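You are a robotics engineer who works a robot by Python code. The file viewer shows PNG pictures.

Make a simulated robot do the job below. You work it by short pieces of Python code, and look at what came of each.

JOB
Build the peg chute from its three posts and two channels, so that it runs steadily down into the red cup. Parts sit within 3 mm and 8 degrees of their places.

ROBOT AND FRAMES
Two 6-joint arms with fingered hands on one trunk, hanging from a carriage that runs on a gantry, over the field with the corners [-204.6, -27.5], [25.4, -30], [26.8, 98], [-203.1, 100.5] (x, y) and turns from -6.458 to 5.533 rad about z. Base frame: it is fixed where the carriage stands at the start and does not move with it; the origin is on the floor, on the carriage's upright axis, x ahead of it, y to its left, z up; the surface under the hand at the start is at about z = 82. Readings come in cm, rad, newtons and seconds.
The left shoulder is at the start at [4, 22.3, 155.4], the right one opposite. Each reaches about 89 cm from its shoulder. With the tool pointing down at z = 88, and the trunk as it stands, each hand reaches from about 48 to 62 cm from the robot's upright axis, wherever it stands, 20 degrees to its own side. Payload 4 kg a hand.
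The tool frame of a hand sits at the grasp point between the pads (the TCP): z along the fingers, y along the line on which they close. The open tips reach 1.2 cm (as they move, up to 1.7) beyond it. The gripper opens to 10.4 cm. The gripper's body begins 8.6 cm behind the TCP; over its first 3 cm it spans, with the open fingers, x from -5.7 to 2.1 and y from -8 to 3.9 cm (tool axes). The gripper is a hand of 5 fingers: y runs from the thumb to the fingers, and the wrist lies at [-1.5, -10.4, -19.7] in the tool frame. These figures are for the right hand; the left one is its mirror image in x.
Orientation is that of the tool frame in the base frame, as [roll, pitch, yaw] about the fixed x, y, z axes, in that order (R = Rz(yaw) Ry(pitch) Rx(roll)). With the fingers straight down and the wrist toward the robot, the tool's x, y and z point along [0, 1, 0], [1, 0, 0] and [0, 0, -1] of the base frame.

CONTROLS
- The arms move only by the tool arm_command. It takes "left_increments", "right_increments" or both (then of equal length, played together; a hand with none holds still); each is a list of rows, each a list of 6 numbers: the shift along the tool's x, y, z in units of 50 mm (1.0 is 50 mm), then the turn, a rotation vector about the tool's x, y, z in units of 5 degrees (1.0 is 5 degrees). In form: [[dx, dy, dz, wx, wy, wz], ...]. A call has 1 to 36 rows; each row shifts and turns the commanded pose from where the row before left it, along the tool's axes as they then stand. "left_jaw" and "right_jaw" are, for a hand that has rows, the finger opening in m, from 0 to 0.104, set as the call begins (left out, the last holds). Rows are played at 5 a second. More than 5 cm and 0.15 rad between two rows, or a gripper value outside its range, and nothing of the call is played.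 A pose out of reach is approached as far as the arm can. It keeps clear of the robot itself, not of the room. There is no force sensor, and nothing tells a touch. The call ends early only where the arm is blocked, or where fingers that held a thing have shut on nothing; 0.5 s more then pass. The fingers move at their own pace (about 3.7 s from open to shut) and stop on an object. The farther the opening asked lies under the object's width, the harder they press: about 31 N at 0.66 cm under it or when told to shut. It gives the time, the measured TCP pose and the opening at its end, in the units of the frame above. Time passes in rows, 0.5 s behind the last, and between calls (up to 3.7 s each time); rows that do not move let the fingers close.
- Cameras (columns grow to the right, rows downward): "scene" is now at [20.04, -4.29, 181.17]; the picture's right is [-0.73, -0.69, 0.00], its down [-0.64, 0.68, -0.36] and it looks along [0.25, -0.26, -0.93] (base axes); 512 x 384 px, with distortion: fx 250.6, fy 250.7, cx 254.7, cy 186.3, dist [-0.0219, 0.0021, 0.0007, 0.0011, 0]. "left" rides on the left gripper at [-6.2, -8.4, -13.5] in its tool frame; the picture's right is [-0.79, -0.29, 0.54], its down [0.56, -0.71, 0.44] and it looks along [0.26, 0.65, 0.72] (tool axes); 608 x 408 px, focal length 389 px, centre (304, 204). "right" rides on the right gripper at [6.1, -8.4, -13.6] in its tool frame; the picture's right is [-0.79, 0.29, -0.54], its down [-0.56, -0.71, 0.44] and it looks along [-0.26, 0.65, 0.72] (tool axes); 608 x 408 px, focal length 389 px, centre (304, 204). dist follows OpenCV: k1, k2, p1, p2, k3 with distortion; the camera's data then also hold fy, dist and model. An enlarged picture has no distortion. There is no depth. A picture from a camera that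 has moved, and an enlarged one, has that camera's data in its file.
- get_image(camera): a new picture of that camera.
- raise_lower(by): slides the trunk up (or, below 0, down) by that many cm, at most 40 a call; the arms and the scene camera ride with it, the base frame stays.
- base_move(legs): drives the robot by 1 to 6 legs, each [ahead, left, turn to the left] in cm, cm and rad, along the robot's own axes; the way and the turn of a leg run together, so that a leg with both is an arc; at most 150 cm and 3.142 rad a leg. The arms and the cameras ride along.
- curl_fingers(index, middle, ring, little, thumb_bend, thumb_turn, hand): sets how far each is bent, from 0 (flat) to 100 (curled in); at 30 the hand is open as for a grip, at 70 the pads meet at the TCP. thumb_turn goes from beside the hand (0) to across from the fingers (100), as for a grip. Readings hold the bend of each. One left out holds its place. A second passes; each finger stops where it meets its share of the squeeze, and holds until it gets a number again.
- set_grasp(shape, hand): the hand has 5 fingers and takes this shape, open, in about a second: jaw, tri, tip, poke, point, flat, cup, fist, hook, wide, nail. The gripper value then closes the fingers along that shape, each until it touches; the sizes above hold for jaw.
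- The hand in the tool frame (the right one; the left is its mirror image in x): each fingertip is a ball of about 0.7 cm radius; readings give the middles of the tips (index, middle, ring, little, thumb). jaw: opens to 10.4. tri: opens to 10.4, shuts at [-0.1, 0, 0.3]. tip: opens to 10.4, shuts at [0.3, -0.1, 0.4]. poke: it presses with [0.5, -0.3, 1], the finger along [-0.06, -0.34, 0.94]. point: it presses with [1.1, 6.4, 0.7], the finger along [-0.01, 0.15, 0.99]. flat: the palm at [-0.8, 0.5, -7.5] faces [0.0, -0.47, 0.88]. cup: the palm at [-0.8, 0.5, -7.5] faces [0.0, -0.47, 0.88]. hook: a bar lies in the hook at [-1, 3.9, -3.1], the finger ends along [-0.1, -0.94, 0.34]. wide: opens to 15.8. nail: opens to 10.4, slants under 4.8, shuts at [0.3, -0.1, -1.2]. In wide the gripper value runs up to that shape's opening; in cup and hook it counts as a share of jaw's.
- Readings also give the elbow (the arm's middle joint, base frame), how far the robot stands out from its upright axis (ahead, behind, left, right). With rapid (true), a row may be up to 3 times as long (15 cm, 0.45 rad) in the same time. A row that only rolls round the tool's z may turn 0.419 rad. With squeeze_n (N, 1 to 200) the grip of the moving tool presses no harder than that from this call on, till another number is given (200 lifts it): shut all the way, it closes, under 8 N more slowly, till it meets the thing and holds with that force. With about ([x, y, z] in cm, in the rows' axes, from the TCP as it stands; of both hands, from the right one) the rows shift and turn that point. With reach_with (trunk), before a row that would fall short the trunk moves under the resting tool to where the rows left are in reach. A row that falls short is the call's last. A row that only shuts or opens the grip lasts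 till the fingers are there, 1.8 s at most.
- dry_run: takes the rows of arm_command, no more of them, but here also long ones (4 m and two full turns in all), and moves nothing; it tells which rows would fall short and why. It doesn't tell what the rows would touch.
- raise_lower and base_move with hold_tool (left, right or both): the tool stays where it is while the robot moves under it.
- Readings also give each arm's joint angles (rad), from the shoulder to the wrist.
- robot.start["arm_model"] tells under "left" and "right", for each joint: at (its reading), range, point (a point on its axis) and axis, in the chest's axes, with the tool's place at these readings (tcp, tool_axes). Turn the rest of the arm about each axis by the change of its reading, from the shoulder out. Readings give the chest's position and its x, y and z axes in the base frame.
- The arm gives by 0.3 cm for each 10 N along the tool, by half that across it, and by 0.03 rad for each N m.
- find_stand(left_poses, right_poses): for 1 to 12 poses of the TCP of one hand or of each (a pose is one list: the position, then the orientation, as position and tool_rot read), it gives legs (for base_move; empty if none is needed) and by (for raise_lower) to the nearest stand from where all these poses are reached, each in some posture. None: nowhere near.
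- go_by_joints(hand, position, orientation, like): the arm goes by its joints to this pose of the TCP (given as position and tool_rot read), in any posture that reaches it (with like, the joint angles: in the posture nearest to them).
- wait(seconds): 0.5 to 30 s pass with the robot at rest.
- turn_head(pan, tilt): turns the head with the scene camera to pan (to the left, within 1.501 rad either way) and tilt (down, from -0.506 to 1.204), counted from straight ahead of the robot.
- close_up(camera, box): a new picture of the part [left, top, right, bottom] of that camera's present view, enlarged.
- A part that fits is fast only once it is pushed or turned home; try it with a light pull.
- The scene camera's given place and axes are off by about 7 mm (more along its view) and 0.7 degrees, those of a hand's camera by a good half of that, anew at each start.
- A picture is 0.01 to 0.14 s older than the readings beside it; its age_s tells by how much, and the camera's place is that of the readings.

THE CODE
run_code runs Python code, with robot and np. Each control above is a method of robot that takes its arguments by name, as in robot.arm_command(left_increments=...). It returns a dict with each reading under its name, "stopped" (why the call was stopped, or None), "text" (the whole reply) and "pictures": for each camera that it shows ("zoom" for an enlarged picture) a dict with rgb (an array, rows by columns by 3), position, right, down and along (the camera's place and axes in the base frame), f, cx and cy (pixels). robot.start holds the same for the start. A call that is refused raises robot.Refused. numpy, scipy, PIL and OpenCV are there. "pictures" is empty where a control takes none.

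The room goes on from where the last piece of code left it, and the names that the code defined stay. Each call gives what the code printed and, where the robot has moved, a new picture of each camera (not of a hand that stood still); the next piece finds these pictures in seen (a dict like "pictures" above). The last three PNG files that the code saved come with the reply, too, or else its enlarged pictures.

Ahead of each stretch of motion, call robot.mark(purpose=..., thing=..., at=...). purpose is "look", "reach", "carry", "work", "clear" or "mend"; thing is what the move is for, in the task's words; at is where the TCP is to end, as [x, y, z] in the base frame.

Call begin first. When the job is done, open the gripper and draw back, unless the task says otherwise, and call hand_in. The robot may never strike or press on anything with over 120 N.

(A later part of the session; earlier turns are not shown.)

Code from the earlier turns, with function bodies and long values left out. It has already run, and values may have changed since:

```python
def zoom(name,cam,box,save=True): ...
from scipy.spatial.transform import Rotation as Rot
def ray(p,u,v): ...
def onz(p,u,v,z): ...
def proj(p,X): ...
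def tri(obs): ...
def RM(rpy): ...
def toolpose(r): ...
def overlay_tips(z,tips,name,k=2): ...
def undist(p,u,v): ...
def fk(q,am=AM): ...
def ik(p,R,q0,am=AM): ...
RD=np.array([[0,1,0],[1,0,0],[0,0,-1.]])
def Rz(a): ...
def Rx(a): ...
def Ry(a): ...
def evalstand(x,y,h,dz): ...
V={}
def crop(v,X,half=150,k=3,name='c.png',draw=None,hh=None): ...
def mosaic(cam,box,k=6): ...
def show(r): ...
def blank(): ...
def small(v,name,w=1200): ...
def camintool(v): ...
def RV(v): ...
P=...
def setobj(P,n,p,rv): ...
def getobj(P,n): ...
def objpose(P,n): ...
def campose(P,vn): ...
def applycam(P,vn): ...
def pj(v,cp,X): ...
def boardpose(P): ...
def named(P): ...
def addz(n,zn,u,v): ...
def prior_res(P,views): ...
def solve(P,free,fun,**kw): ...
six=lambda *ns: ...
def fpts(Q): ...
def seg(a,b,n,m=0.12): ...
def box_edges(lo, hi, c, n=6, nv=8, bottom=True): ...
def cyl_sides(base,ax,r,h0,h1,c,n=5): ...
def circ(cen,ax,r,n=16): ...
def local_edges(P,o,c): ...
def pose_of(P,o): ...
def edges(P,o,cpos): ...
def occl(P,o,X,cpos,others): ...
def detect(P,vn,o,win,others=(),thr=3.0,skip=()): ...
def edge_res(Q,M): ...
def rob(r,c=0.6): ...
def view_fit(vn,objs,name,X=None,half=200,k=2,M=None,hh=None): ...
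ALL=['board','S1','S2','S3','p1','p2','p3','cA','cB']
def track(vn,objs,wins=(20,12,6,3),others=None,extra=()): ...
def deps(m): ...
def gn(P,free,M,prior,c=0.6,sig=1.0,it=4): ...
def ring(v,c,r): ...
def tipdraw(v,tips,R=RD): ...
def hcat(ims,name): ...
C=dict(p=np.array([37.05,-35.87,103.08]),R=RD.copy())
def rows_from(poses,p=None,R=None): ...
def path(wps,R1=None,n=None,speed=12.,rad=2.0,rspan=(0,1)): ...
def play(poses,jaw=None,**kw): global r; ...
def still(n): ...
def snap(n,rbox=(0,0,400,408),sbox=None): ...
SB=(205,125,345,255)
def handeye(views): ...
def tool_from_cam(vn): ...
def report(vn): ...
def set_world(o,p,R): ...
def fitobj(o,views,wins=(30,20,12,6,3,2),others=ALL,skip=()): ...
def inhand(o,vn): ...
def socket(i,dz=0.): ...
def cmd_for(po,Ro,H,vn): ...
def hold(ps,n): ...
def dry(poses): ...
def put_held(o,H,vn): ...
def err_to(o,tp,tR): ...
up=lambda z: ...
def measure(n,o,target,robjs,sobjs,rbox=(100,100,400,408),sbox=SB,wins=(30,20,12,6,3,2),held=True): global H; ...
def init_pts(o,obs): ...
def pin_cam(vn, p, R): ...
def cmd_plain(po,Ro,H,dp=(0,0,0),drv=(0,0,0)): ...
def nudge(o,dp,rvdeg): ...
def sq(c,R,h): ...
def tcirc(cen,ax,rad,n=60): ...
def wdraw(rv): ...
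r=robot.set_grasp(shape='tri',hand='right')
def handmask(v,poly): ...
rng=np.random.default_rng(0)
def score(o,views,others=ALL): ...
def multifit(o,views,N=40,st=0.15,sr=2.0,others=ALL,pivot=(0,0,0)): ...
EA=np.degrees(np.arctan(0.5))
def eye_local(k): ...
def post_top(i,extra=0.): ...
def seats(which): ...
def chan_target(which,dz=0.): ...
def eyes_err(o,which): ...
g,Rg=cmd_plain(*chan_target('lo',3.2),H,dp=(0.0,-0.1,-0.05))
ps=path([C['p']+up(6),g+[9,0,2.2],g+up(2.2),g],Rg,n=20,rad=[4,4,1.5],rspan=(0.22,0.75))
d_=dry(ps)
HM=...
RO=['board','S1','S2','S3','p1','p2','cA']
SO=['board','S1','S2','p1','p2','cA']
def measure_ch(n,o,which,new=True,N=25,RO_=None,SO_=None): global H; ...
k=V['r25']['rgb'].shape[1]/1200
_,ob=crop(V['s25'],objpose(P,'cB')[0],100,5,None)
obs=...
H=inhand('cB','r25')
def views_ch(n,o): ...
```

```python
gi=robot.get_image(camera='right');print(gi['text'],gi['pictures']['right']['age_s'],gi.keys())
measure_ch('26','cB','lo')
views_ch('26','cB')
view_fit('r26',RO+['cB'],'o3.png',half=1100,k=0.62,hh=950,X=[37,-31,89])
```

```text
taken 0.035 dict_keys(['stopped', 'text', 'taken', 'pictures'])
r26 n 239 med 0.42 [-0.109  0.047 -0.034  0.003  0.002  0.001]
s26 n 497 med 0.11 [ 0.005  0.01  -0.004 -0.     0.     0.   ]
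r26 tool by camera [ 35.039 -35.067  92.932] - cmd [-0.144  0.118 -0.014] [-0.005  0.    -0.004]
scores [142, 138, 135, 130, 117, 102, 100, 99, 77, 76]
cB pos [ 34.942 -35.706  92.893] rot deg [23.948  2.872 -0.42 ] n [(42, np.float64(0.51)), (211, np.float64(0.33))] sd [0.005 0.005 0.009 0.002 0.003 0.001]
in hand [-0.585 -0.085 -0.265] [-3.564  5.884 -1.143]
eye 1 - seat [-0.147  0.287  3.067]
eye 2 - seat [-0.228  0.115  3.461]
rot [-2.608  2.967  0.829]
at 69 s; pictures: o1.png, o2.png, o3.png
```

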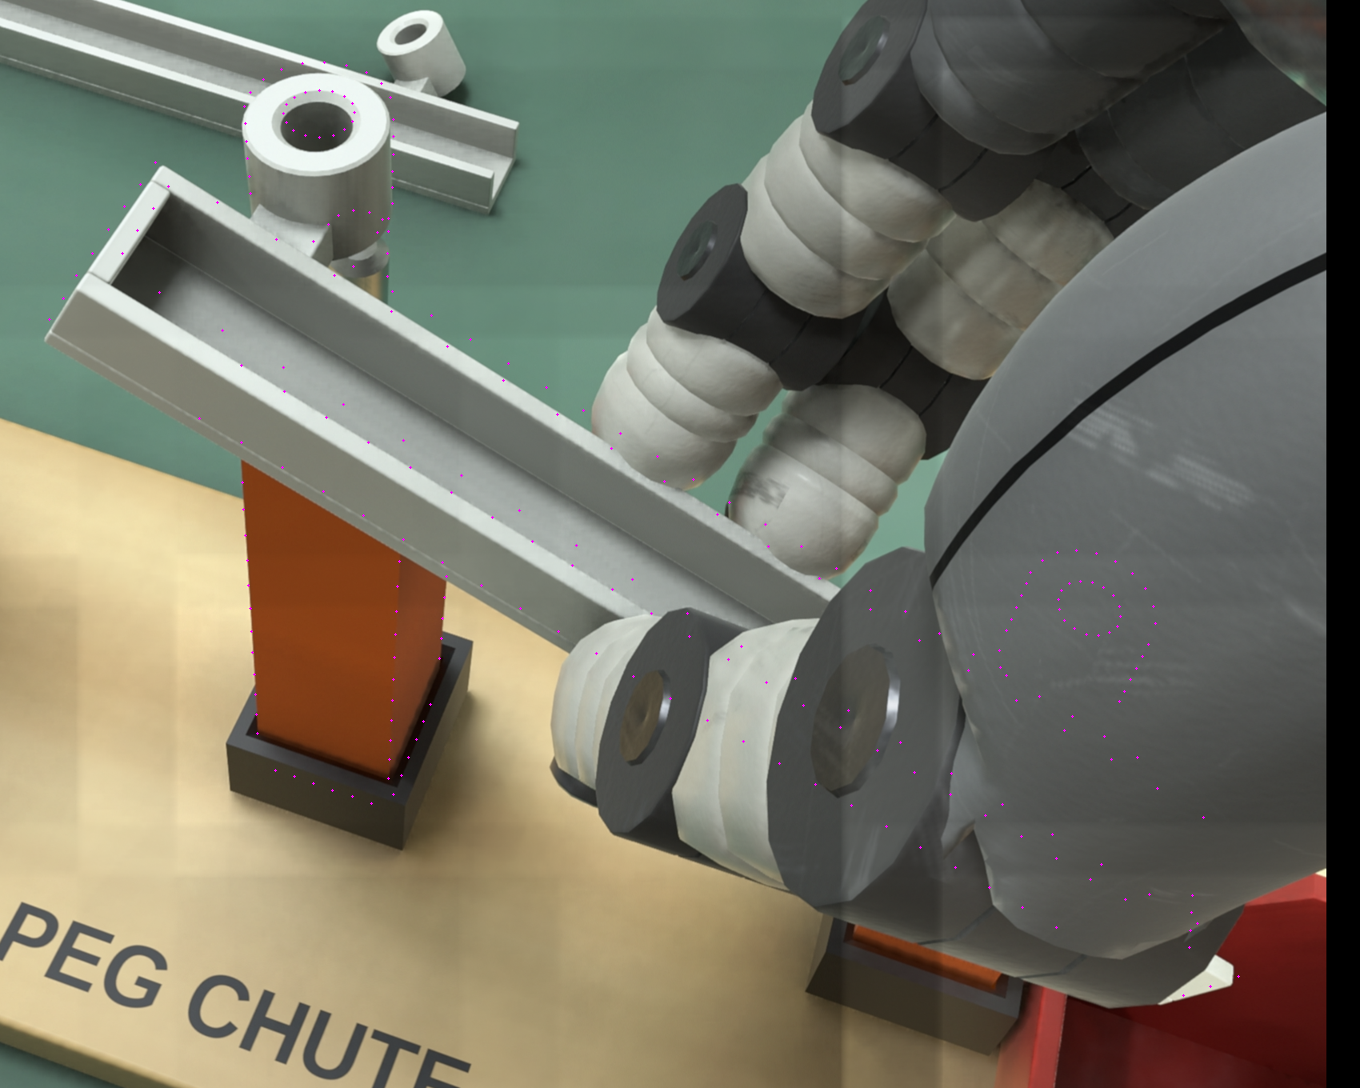

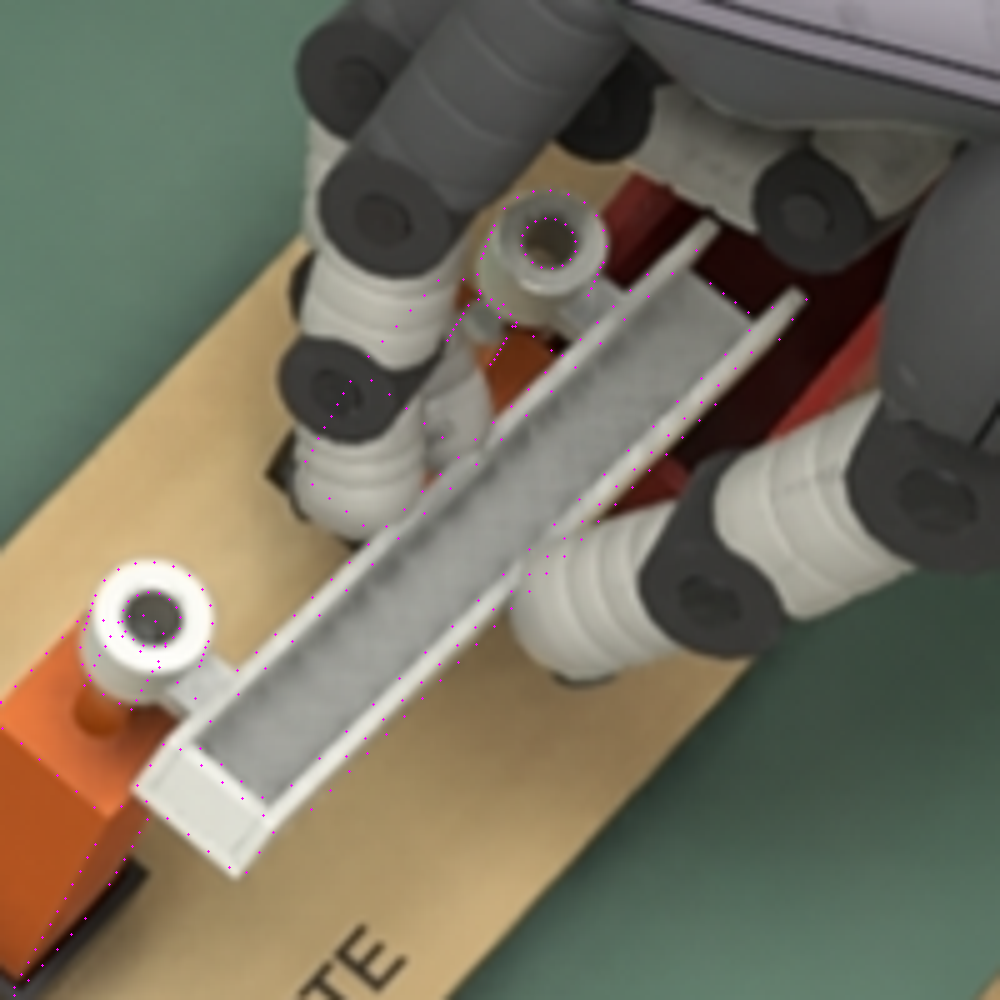

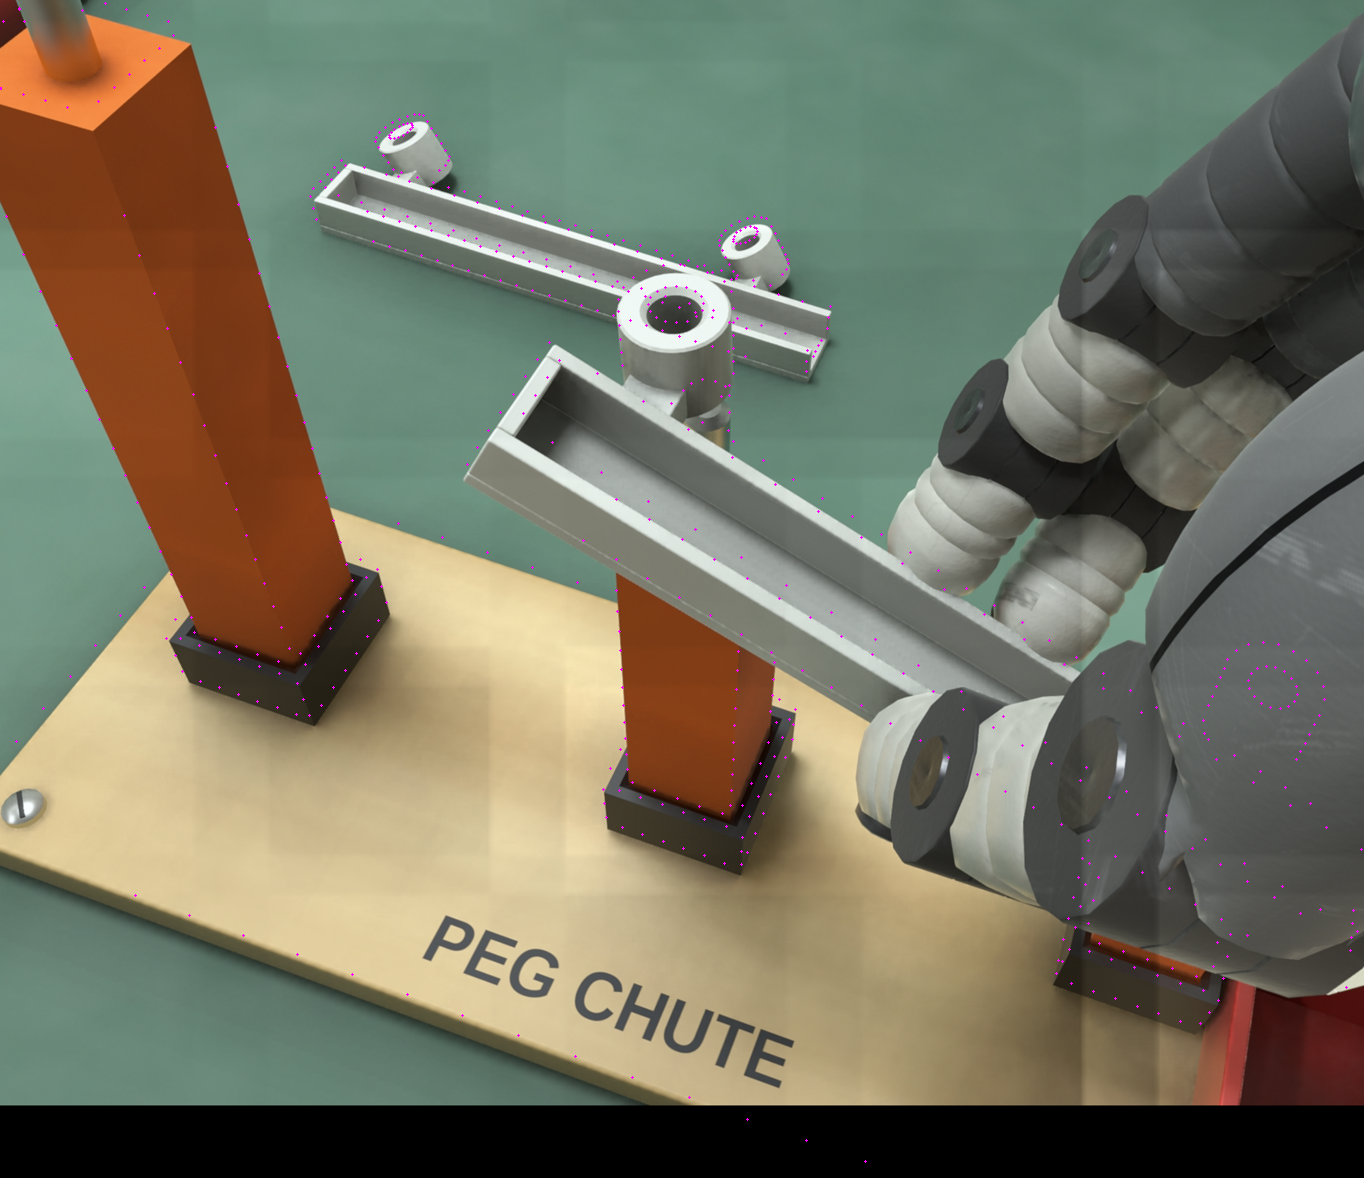

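```python
def mtrack(vn,objs,N=25,st=0.18,others=ALL):
    x00=np.array([P[k] for k in six(vn)]);res=[]
    for i in range(N):
        P.update(zip(six(vn),x00+(i>0)*rng.normal(size=6)*[st,st,st,.001,.001,.001]))
        for win in(16,10,6,3,2):
            x0=np.array([P[k] for k in six(vn)])
            M=[m for m in(detect(P,vn,o,win,others) for o in objs) if m]
            gn(P,six(vn),M,lambda Q:(np.array([Q[k] for k in six(vn)])-x0)/[.1,.1,.1,.003,.003,.003]*max(1,win/3),c=max(0.5,win/4),it=2)
        res.append((sum(sum(score(o,[vn],others)) for o in objs),[P[k] for k in six(vn)]))
    res.sort(key=lambda a:-a[0]);print(vn,'scores',[round(a[0]) for a in res[:12]])
    P.update(zip(six(vn),res[0][1]));track(vn,objs,(4,3,2),others)
def measure_ch(n,o,which,new=True,N=25,RO_=None,SO_=None):
    global H
    if new: snap(n,(20,60,440,408),SB)
    rv,sv='r'+n,'s'+n
    handmask(V[rv],HM);put_held(o,H,rv)
    mtrack(rv,RO_ or RO);track(sv,SO_ or SO,(3,2),others=ALL);report(rv)
    put_held(o,H,rv);multifit(o,[rv],N=N,pivot=(0,2,0));eyes_err(o,which);fitobj(o,[rv,sv],(8,4,2));H=inhand(o,rv);eyes_err(o,which);V[rv]['obj']=(o,objpose(P,o))
    view_fit(rv,(RO_ or RO)+[o],'o1.png',half=1000,k=0.68,hh=850,X=objpose(P,o)[0]+[1,3,-1]);view_fit(sv,[o,'p1','p2','p3'],'o2.png',half=100,k=5,X=objpose(P,o)[0])
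H=(np.array([-0.638,-0.089,0.018]),RD@RV(np.radians([-3.669,2.457,-1.182])))
measure_ch('26','cB','lo',new=False)
```

```text
r26 scores [364, 364, 364, 364, 364, 184, 163, 153, 149, 138, 125, 122]
r26 n 429 med 0.26 [-0.051 -0.162 -0.178  0.002  0.    -0.001]
s26 n 497 med 0.11 [ 0.005  0.01  -0.004 -0.     0.     0.   ]
r26 tool by camera [ 35.077 -35.059  93.173] - cmd [-0.106  0.125  0.227] [-0.005  0.001 -0.001]
scores [88, 88, 88, 88, 88, 87, 86, 79, 60, 53]
cB pos [ 34.946 -35.644  92.92 ] rot deg [23.925 -0.092 -1.022] n [(107, np.float64(0.31))] sd [0.007 0.006 0.011 0.002 0.003 0.002]
eye 1 - seat [-0.108  0.313  3.174]
eye 2 - seat [-0.187  0.142  3.566]
rot [-2.637  0.36  -0.392]
cB pos [ 34.945 -35.645  92.921] rot deg [23.954 -0.08  -1.004] n [(106, np.float64(0.31)), (213, np.float64(0.17))] sd [0.003 0.003 0.006 0.001 0.002 0.001]
in hand [-0.636 -0.132 -0.053] [-3.539  2.892 -1.115]
eye 1 - seat [-0.111  0.312  3.177]
eye 2 - seat [-0.188  0.142  3.566]
rot [-2.609  0.364 -0.373]
at 69 s; pictures: o1.png, o2.png
```

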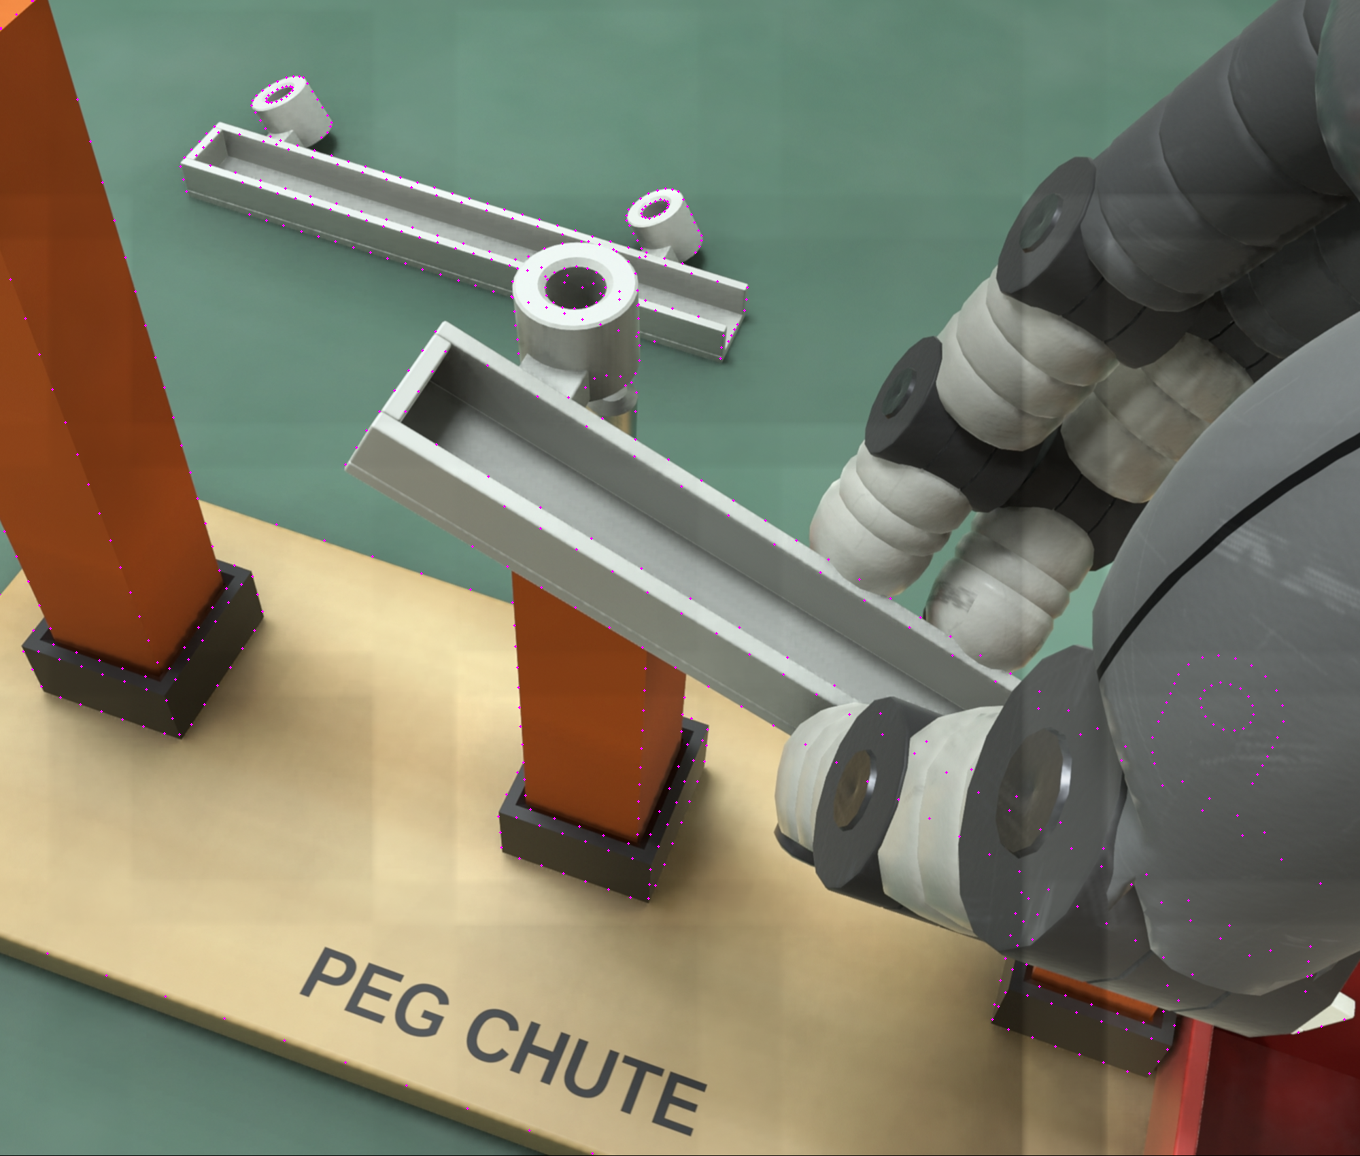

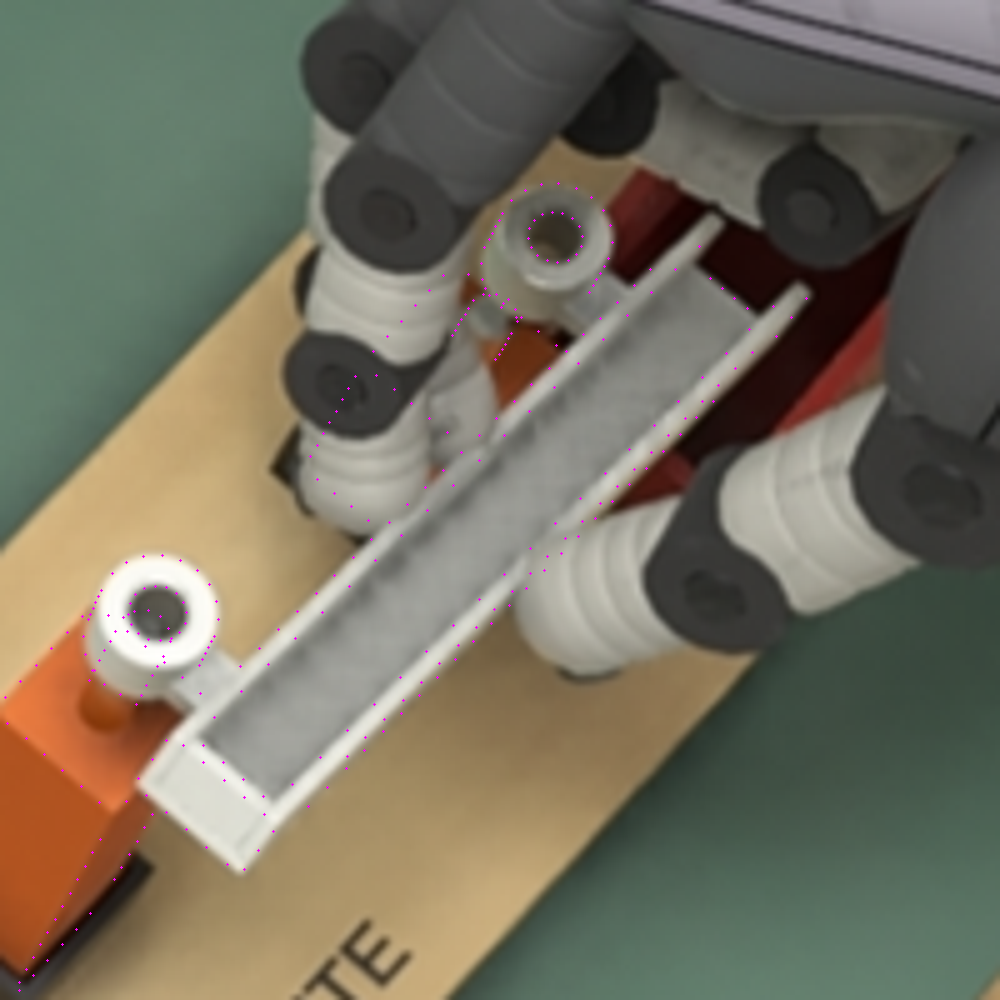

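```python
g,Rg=cmd_for(*chan_target('lo',2.95),H,'r26')
ps=path([g],Rg,n=3);print(dry(ps));play(ps);show(r)
snap('27',(20,60,440,408),SB)
def seed(vn,prev):
    p,R=tool_from_cam(prev);c0=V[prev]['cmd'];c=V[vn]['cmd'];pin_cam(vn,c['p']+p-c0['p'],R@c0['R'].T@c['R'])
seed('r27','r26');measure_ch('27','cB','lo',new=False)
```

```text
every row is in reach
t 70.0 stopped None cmd [ 35.327 -35.456  92.518] read-cmd [-0.027 -0.054  0.232] rot [-0.004  0.004  0.001] w 1.01 chest [10.02, 2.99, 146.44]
stopped None
clock 70.0
right_position [35.3, -35.51, 92.75]
right_tool_rot [3.083, -0.526, 1.586]
right_gripper_width 1.01
right_bend [67.0, 67.0, 100.0, 100.0, 65.0, 100.0]
right_fingertips [[0.65, 1.19, 0.42], [-1.01, 1.08, 0.36], [-2.71, -0.47, -6.33], [-4.38, -0.83, -6.79], [0.0, -1.59, 0.31]]
right_joint angles [-0.855, 1.028, 0.0, 1.923, 1.7, -0.161, -0.309]
right_elbow [2.23, -48.84, 132.63]
left_position [59.36, 45.5, 107.46]
chest position [10.02, 2.99, 146.44]
r27 scores [345, 345, 345, 174, 172, 156, 148, 145, 142, 141, 135, 119]
r27 n 409 med 0.25 [-0.134 -0.191 -0.246  0.002 -0.     0.   ]
s27 n 503 med 0.1 [ 0.004  0.004 -0.005  0.     0.     0.   ]
r27 tool by camera [ 35.302 -35.41   92.788] - cmd [-0.025  0.046  0.271] [-0.007  0.004 -0.002]
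scores [86, 85, 85, 85, 30, 29, 23, 22, 21, 21]
cB pos [ 35.186 -35.971  92.509] rot deg [29.038 -1.553 -1.476] n [(113, np.float64(0.43))] sd [0.008 0.007 0.012 0.002 0.003 0.002]
eye 1 - seat [ 0.154 -0.174  3.204]
eye 2 - seat [0.062 0.013 2.879]
rot [ 2.49  -0.819 -1.105]
cB pos [ 35.185 -35.973  92.51 ] rot deg [29.06  -1.565 -1.459] n [(112, np.float64(0.4)), (221, np.float64(0.24))] sd [0.004 0.003 0.006 0.001 0.002 0.001]
in hand [-0.625 -0.122 -0.047] [-0.931  1.533 -1.679]
eye 1 - seat [ 0.152 -0.176  3.208]
eye 2 - seat [0.062 0.013 2.88 ]
rot [ 2.512 -0.839 -1.093]
at 70 s; pictures: scene, right, o1.png, o2.png
```

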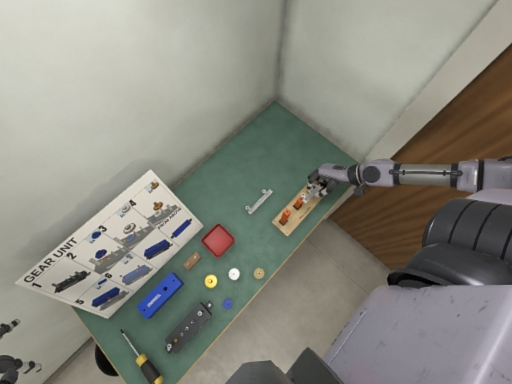

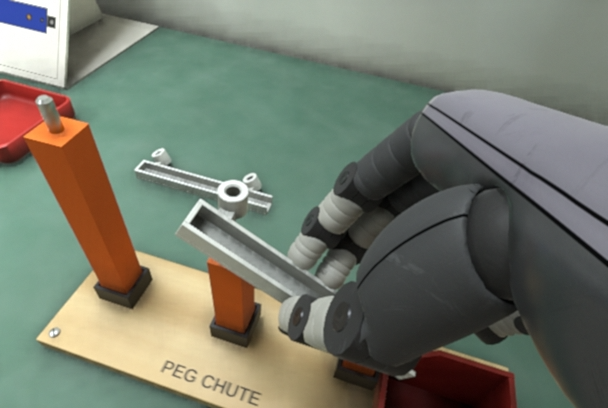

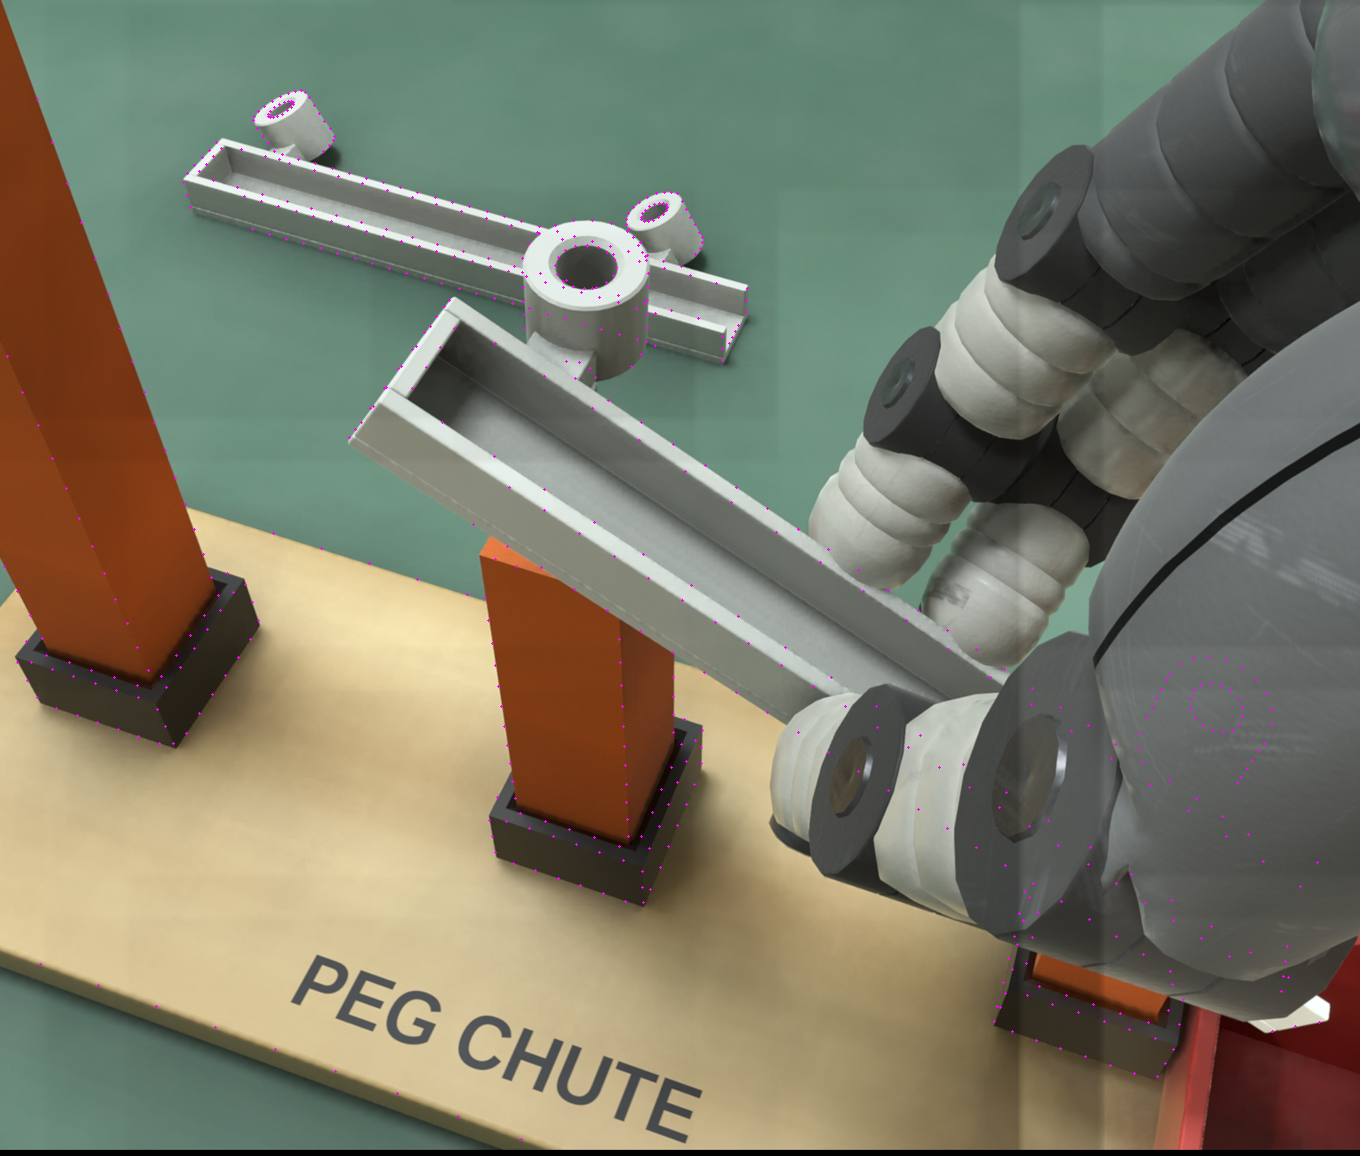

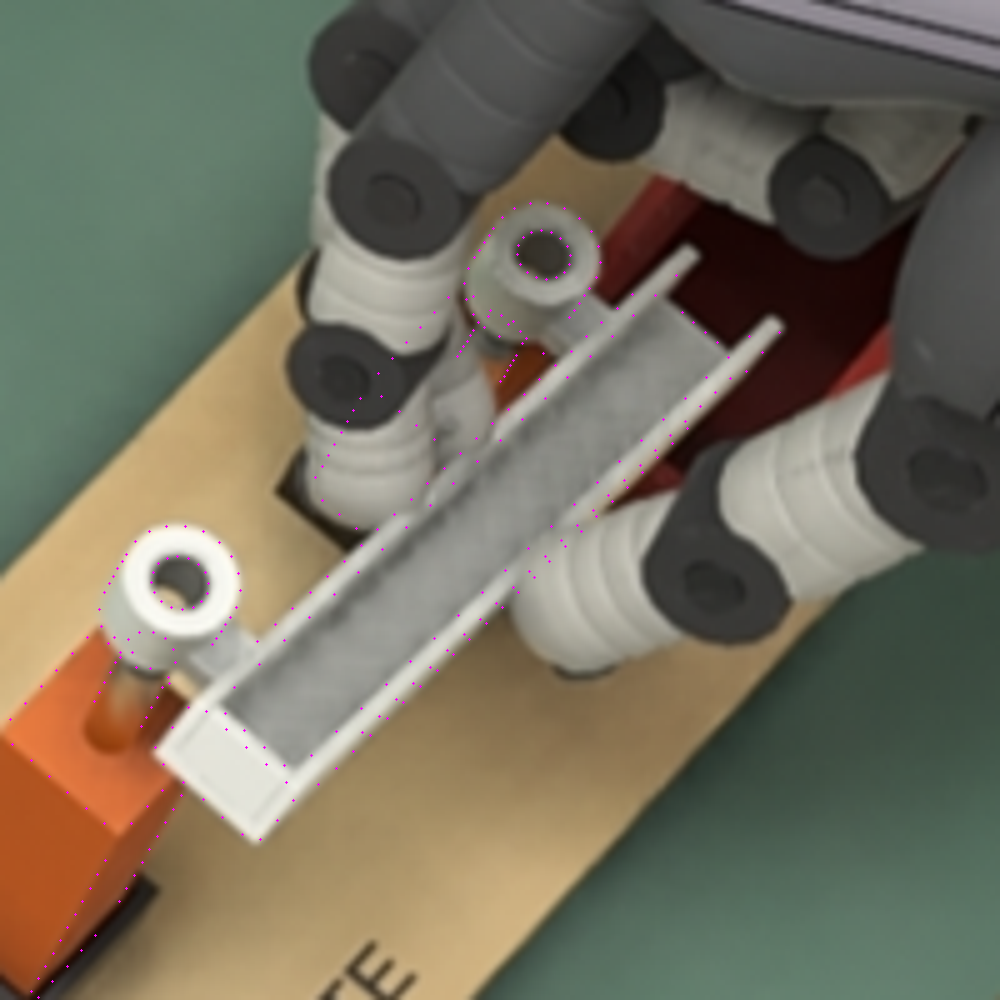

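```python
def Hmake(p,deg): return (np.array(p,float),RD@RV(np.radians(deg)))
Hm=Hmake([-0.63,-0.125,-0.05],[-1.9,2.1,-1.5])
DP=np.array([-0.06,0.085,0.25]);DR=np.array([-0.006,0.0025,-0.0015])
g,Rg=cmd_plain(*chan_target('lo',0),Hm,DP,DR)
ps=[(g+up(z),Rg) for z in(3.0,2.95,2.8,2.6,2.35,2.1,2.0)]
print(dry(ps));play(ps);show(r)
snap('28',(20,60,440,408),SB);seed('r28','r27');H=Hm;measure_ch('28','cB','lo',new=False,RO_=['board','S1','S2','S3','p1','cA'],SO_=['board','S1','S2','p1','cA'])
```

```text
every row is in reach
t 71.9 stopped None cmd [ 35.27  -35.413  91.527] read-cmd [ 0.02  -0.187 -0.037] rot [-0.004  0.003  0.005] w 1.05 chest [10.02, 2.99, 146.44]
stopped None
clock 71.9
right_position [35.29, -35.6, 91.49]
right_tool_rot [3.091, -0.498, 1.598]
right_gripper_width 1.05
right_bend [67.0, 67.0, 100.0, 100.0, 65.0, 100.0]
right_fingertips [[0.63, 1.31, 0.42], [-1.01, 1.08, 0.36], [-2.72, -0.61, -6.3], [-4.11, -0.9, -6.88], [0.0, -1.59, 0.31]]
right_joint angles [-0.822, 0.951, 0.0, 1.908, 1.529, -0.222, -0.225]
right_elbow [1.21, -47.29, 130.58]
left_position [59.36, 45.5, 107.46]
chest position [10.02, 2.99, 146.44]
r28 scores [326, 326, 326, 326, 176, 161, 161, 152, 152, 149, 132, 128]
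r28 n 392 med 0.26 [-0.151 -0.067 -0.261  0.001  0.001  0.001]
s28 n 440 med 0.1 [ 0.003  0.009 -0.003 -0.     0.     0.   ]
r28 tool by camera [ 35.185 -35.344  91.72 ] - cmd [-0.084  0.069  0.194] [-0.005  0.003  0.002]
scores [90, 90, 90, 90, 89, 83, 83, 83, 48, 46]
cB pos [ 35.057 -35.936  91.493] rot deg [27.32  -0.028 -0.429] n [(113, np.float64(0.42))] sd [0.007 0.006 0.011 0.002 0.003 0.002]
eye 1 - seat [-0.046 -0.047  2.022]
eye 2 - seat [-0.034  0.009  1.937]
rot [0.756 0.163 0.165]
cB pos [ 35.077 -35.916  91.464] rot deg [27.058 -0.344 -0.732] n [(115, np.float64(0.32)), (219, np.float64(0.2))] sd [0.004 0.003 0.006 0.001 0.002 0.001]
in hand [-0.622 -0.12  -0.053] [-1.45   1.903 -1.839]
eye 1 - seat [-0.004 -0.031  1.979]
eye 2 - seat [-0.028  0.007  1.93 ]
rot [ 0.495 -0.004 -0.178]
at 72 s; pictures: scene, right, o1.png, o2.png
```

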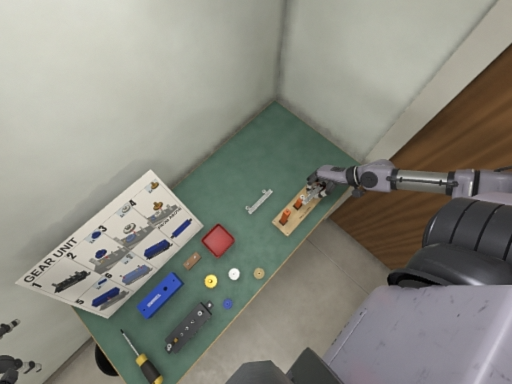

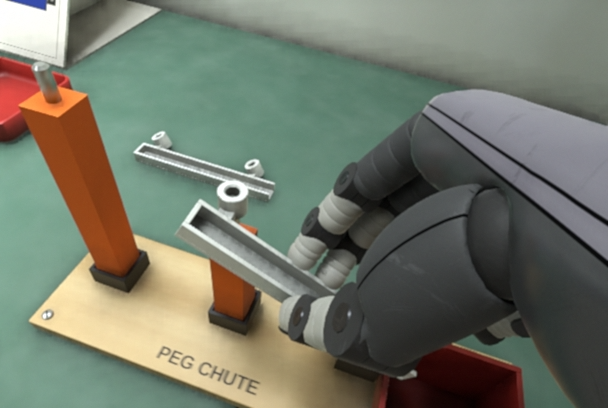

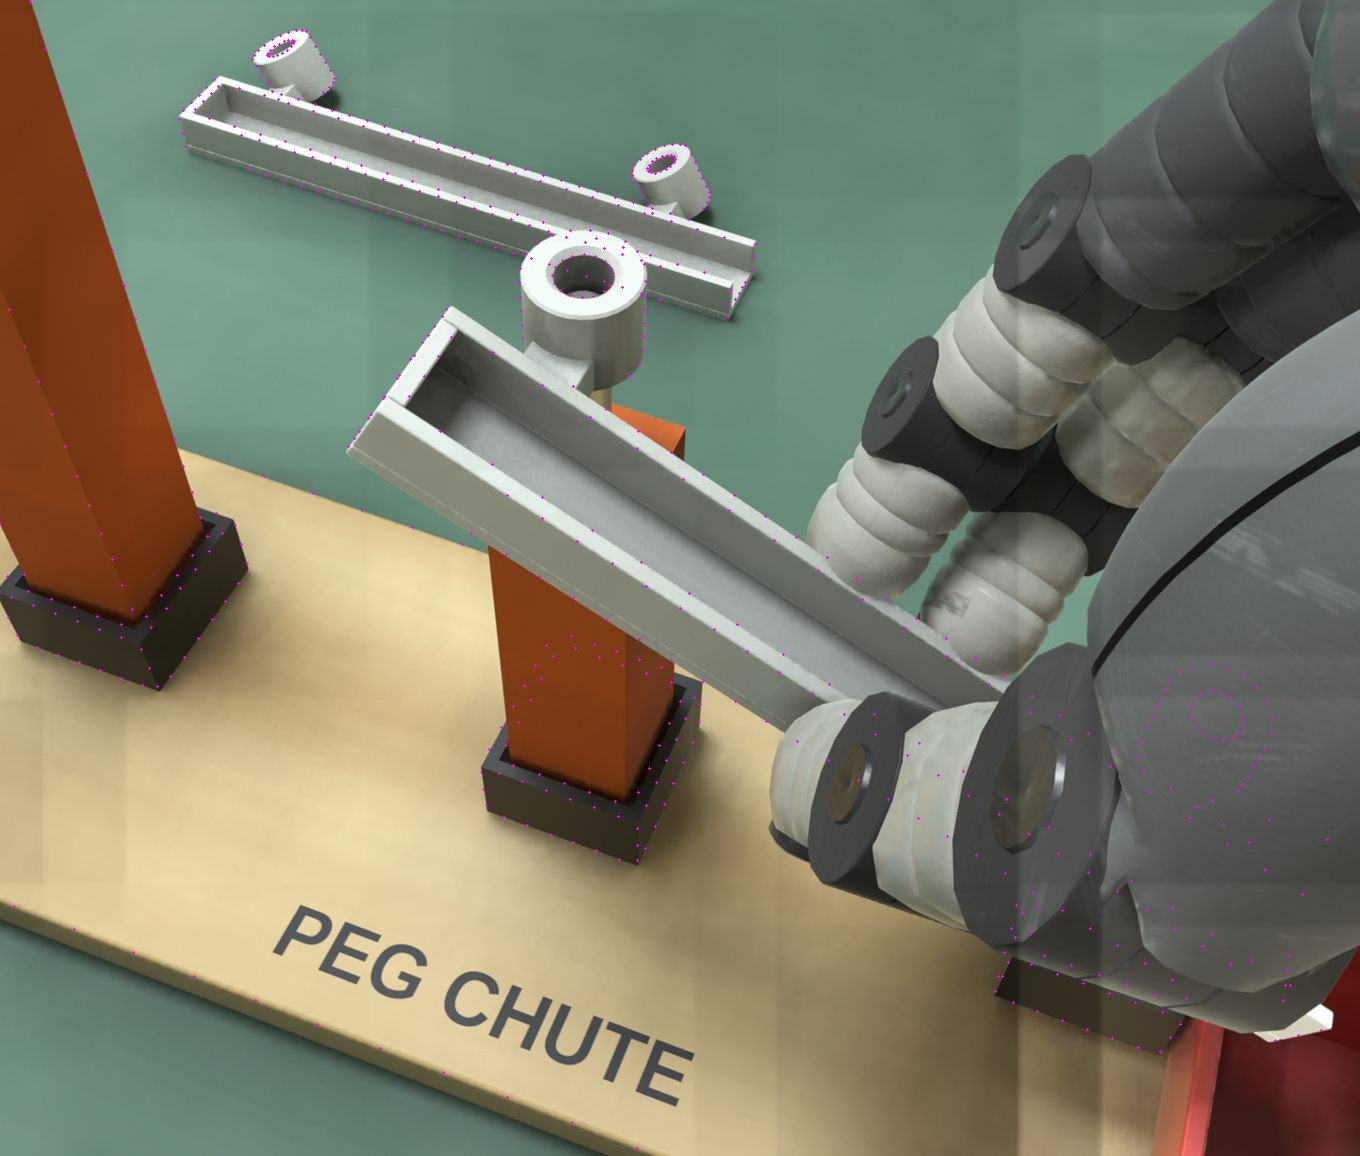

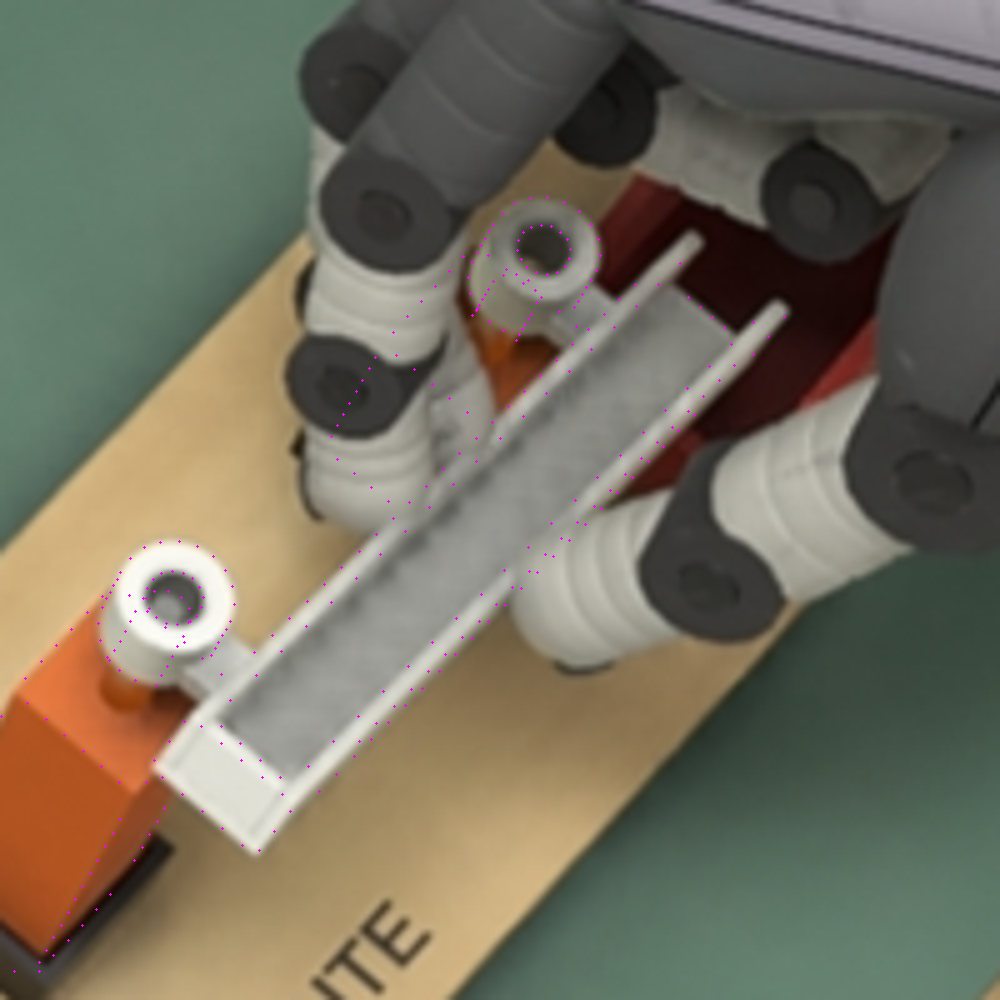

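```python
g=g+[0.015,0.01,0.045]
ps=[(g+up(z),Rg) for z in(1.8,1.55,1.3,1.0,0.7,0.4,0.15,-0.05,-0.12)]
print(dry(ps));play(ps);show(r)
RO2=['board','S1','S2','S3','p1','cA'];SO2=['board','S1','S2','p1','cA']
snap('29',(20,30,440,408),SB);seed('r29','r28');measure_ch('29','cB','lo',new=False,RO_=RO2,SO_=SO2)
```

```text
every row is in reach
t 74.2 stopped None cmd [ 35.285 -35.403  89.452] read-cmd [ 0.145  0.003 -0.002] rot [-0.001  0.004  0.005] w 1.18 chest [10.01, 2.99, 146.44]
stopped None
clock 74.2
right_position [35.43, -35.4, 89.45]
right_tool_rot [3.092, -0.501, 1.598]
right_gripper_width 1.18
right_bend [66.0, 67.0, 98.0, 99.0, 64.0, 100.0]
right_fingertips [[0.63, 1.31, 0.42], [-1.01, 1.08, 0.36], [-2.62, -0.55, -6.02], [-4.18, -0.86, -6.61], [0.0, -1.59, 0.31]]
right_joint angles [-0.749, 0.869, 0.0, 1.834, 1.578, -0.3, -0.339]
right_elbow [1.28, -45.57, 128.08]
left_position [59.35, 45.51, 107.45]
chest position [10.01, 2.99, 146.44]
r29 scores [293, 293, 164, 163, 159, 154, 142, 142, 140, 137, 133, 128]
r29 n 360 med 0.28 [-0.053 -0.069 -0.215  0.001  0.001  0.002]
s29 n 438 med 0.11 [ 0.001  0.006 -0.003 -0.     0.     0.   ]
r29 tool by camera [ 35.357 -35.309  89.71 ] - cmd [0.072 0.094 0.259] [-0.005  0.003  0.002]
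scores [76, 76, 75, 74, 53, 52, 50, 39, 34, 32]
cB pos [ 35.201 -35.907  89.563] rot deg [26.227 -1.267 -1.413] n [(94, np.float64(0.31))] sd [0.013 0.009 0.02  0.003 0.003 0.002]
eye 1 - seat [ 0.17  -0.027  0.031]
eye 2 - seat [ 0.071 -0.044  0.095]
rot [-0.325 -0.593 -1.001]
cB pos [ 35.23  -35.887  89.52 ] rot deg [26.389 -1.534 -1.388] n [(96, np.float64(0.35)), (206, np.float64(0.33))] sd [0.005 0.004 0.008 0.002 0.003 0.001]
in hand [-0.596 -0.135 -0.114] [-2.13   0.754 -2.191]
eye 1 - seat [ 0.195 -0.012  0.01 ]
eye 2 - seat [ 0.11  -0.018  0.051]
rot [-0.16  -0.86  -1.038]
at 74 s; pictures: scene, right, o1.png, o2.png
```

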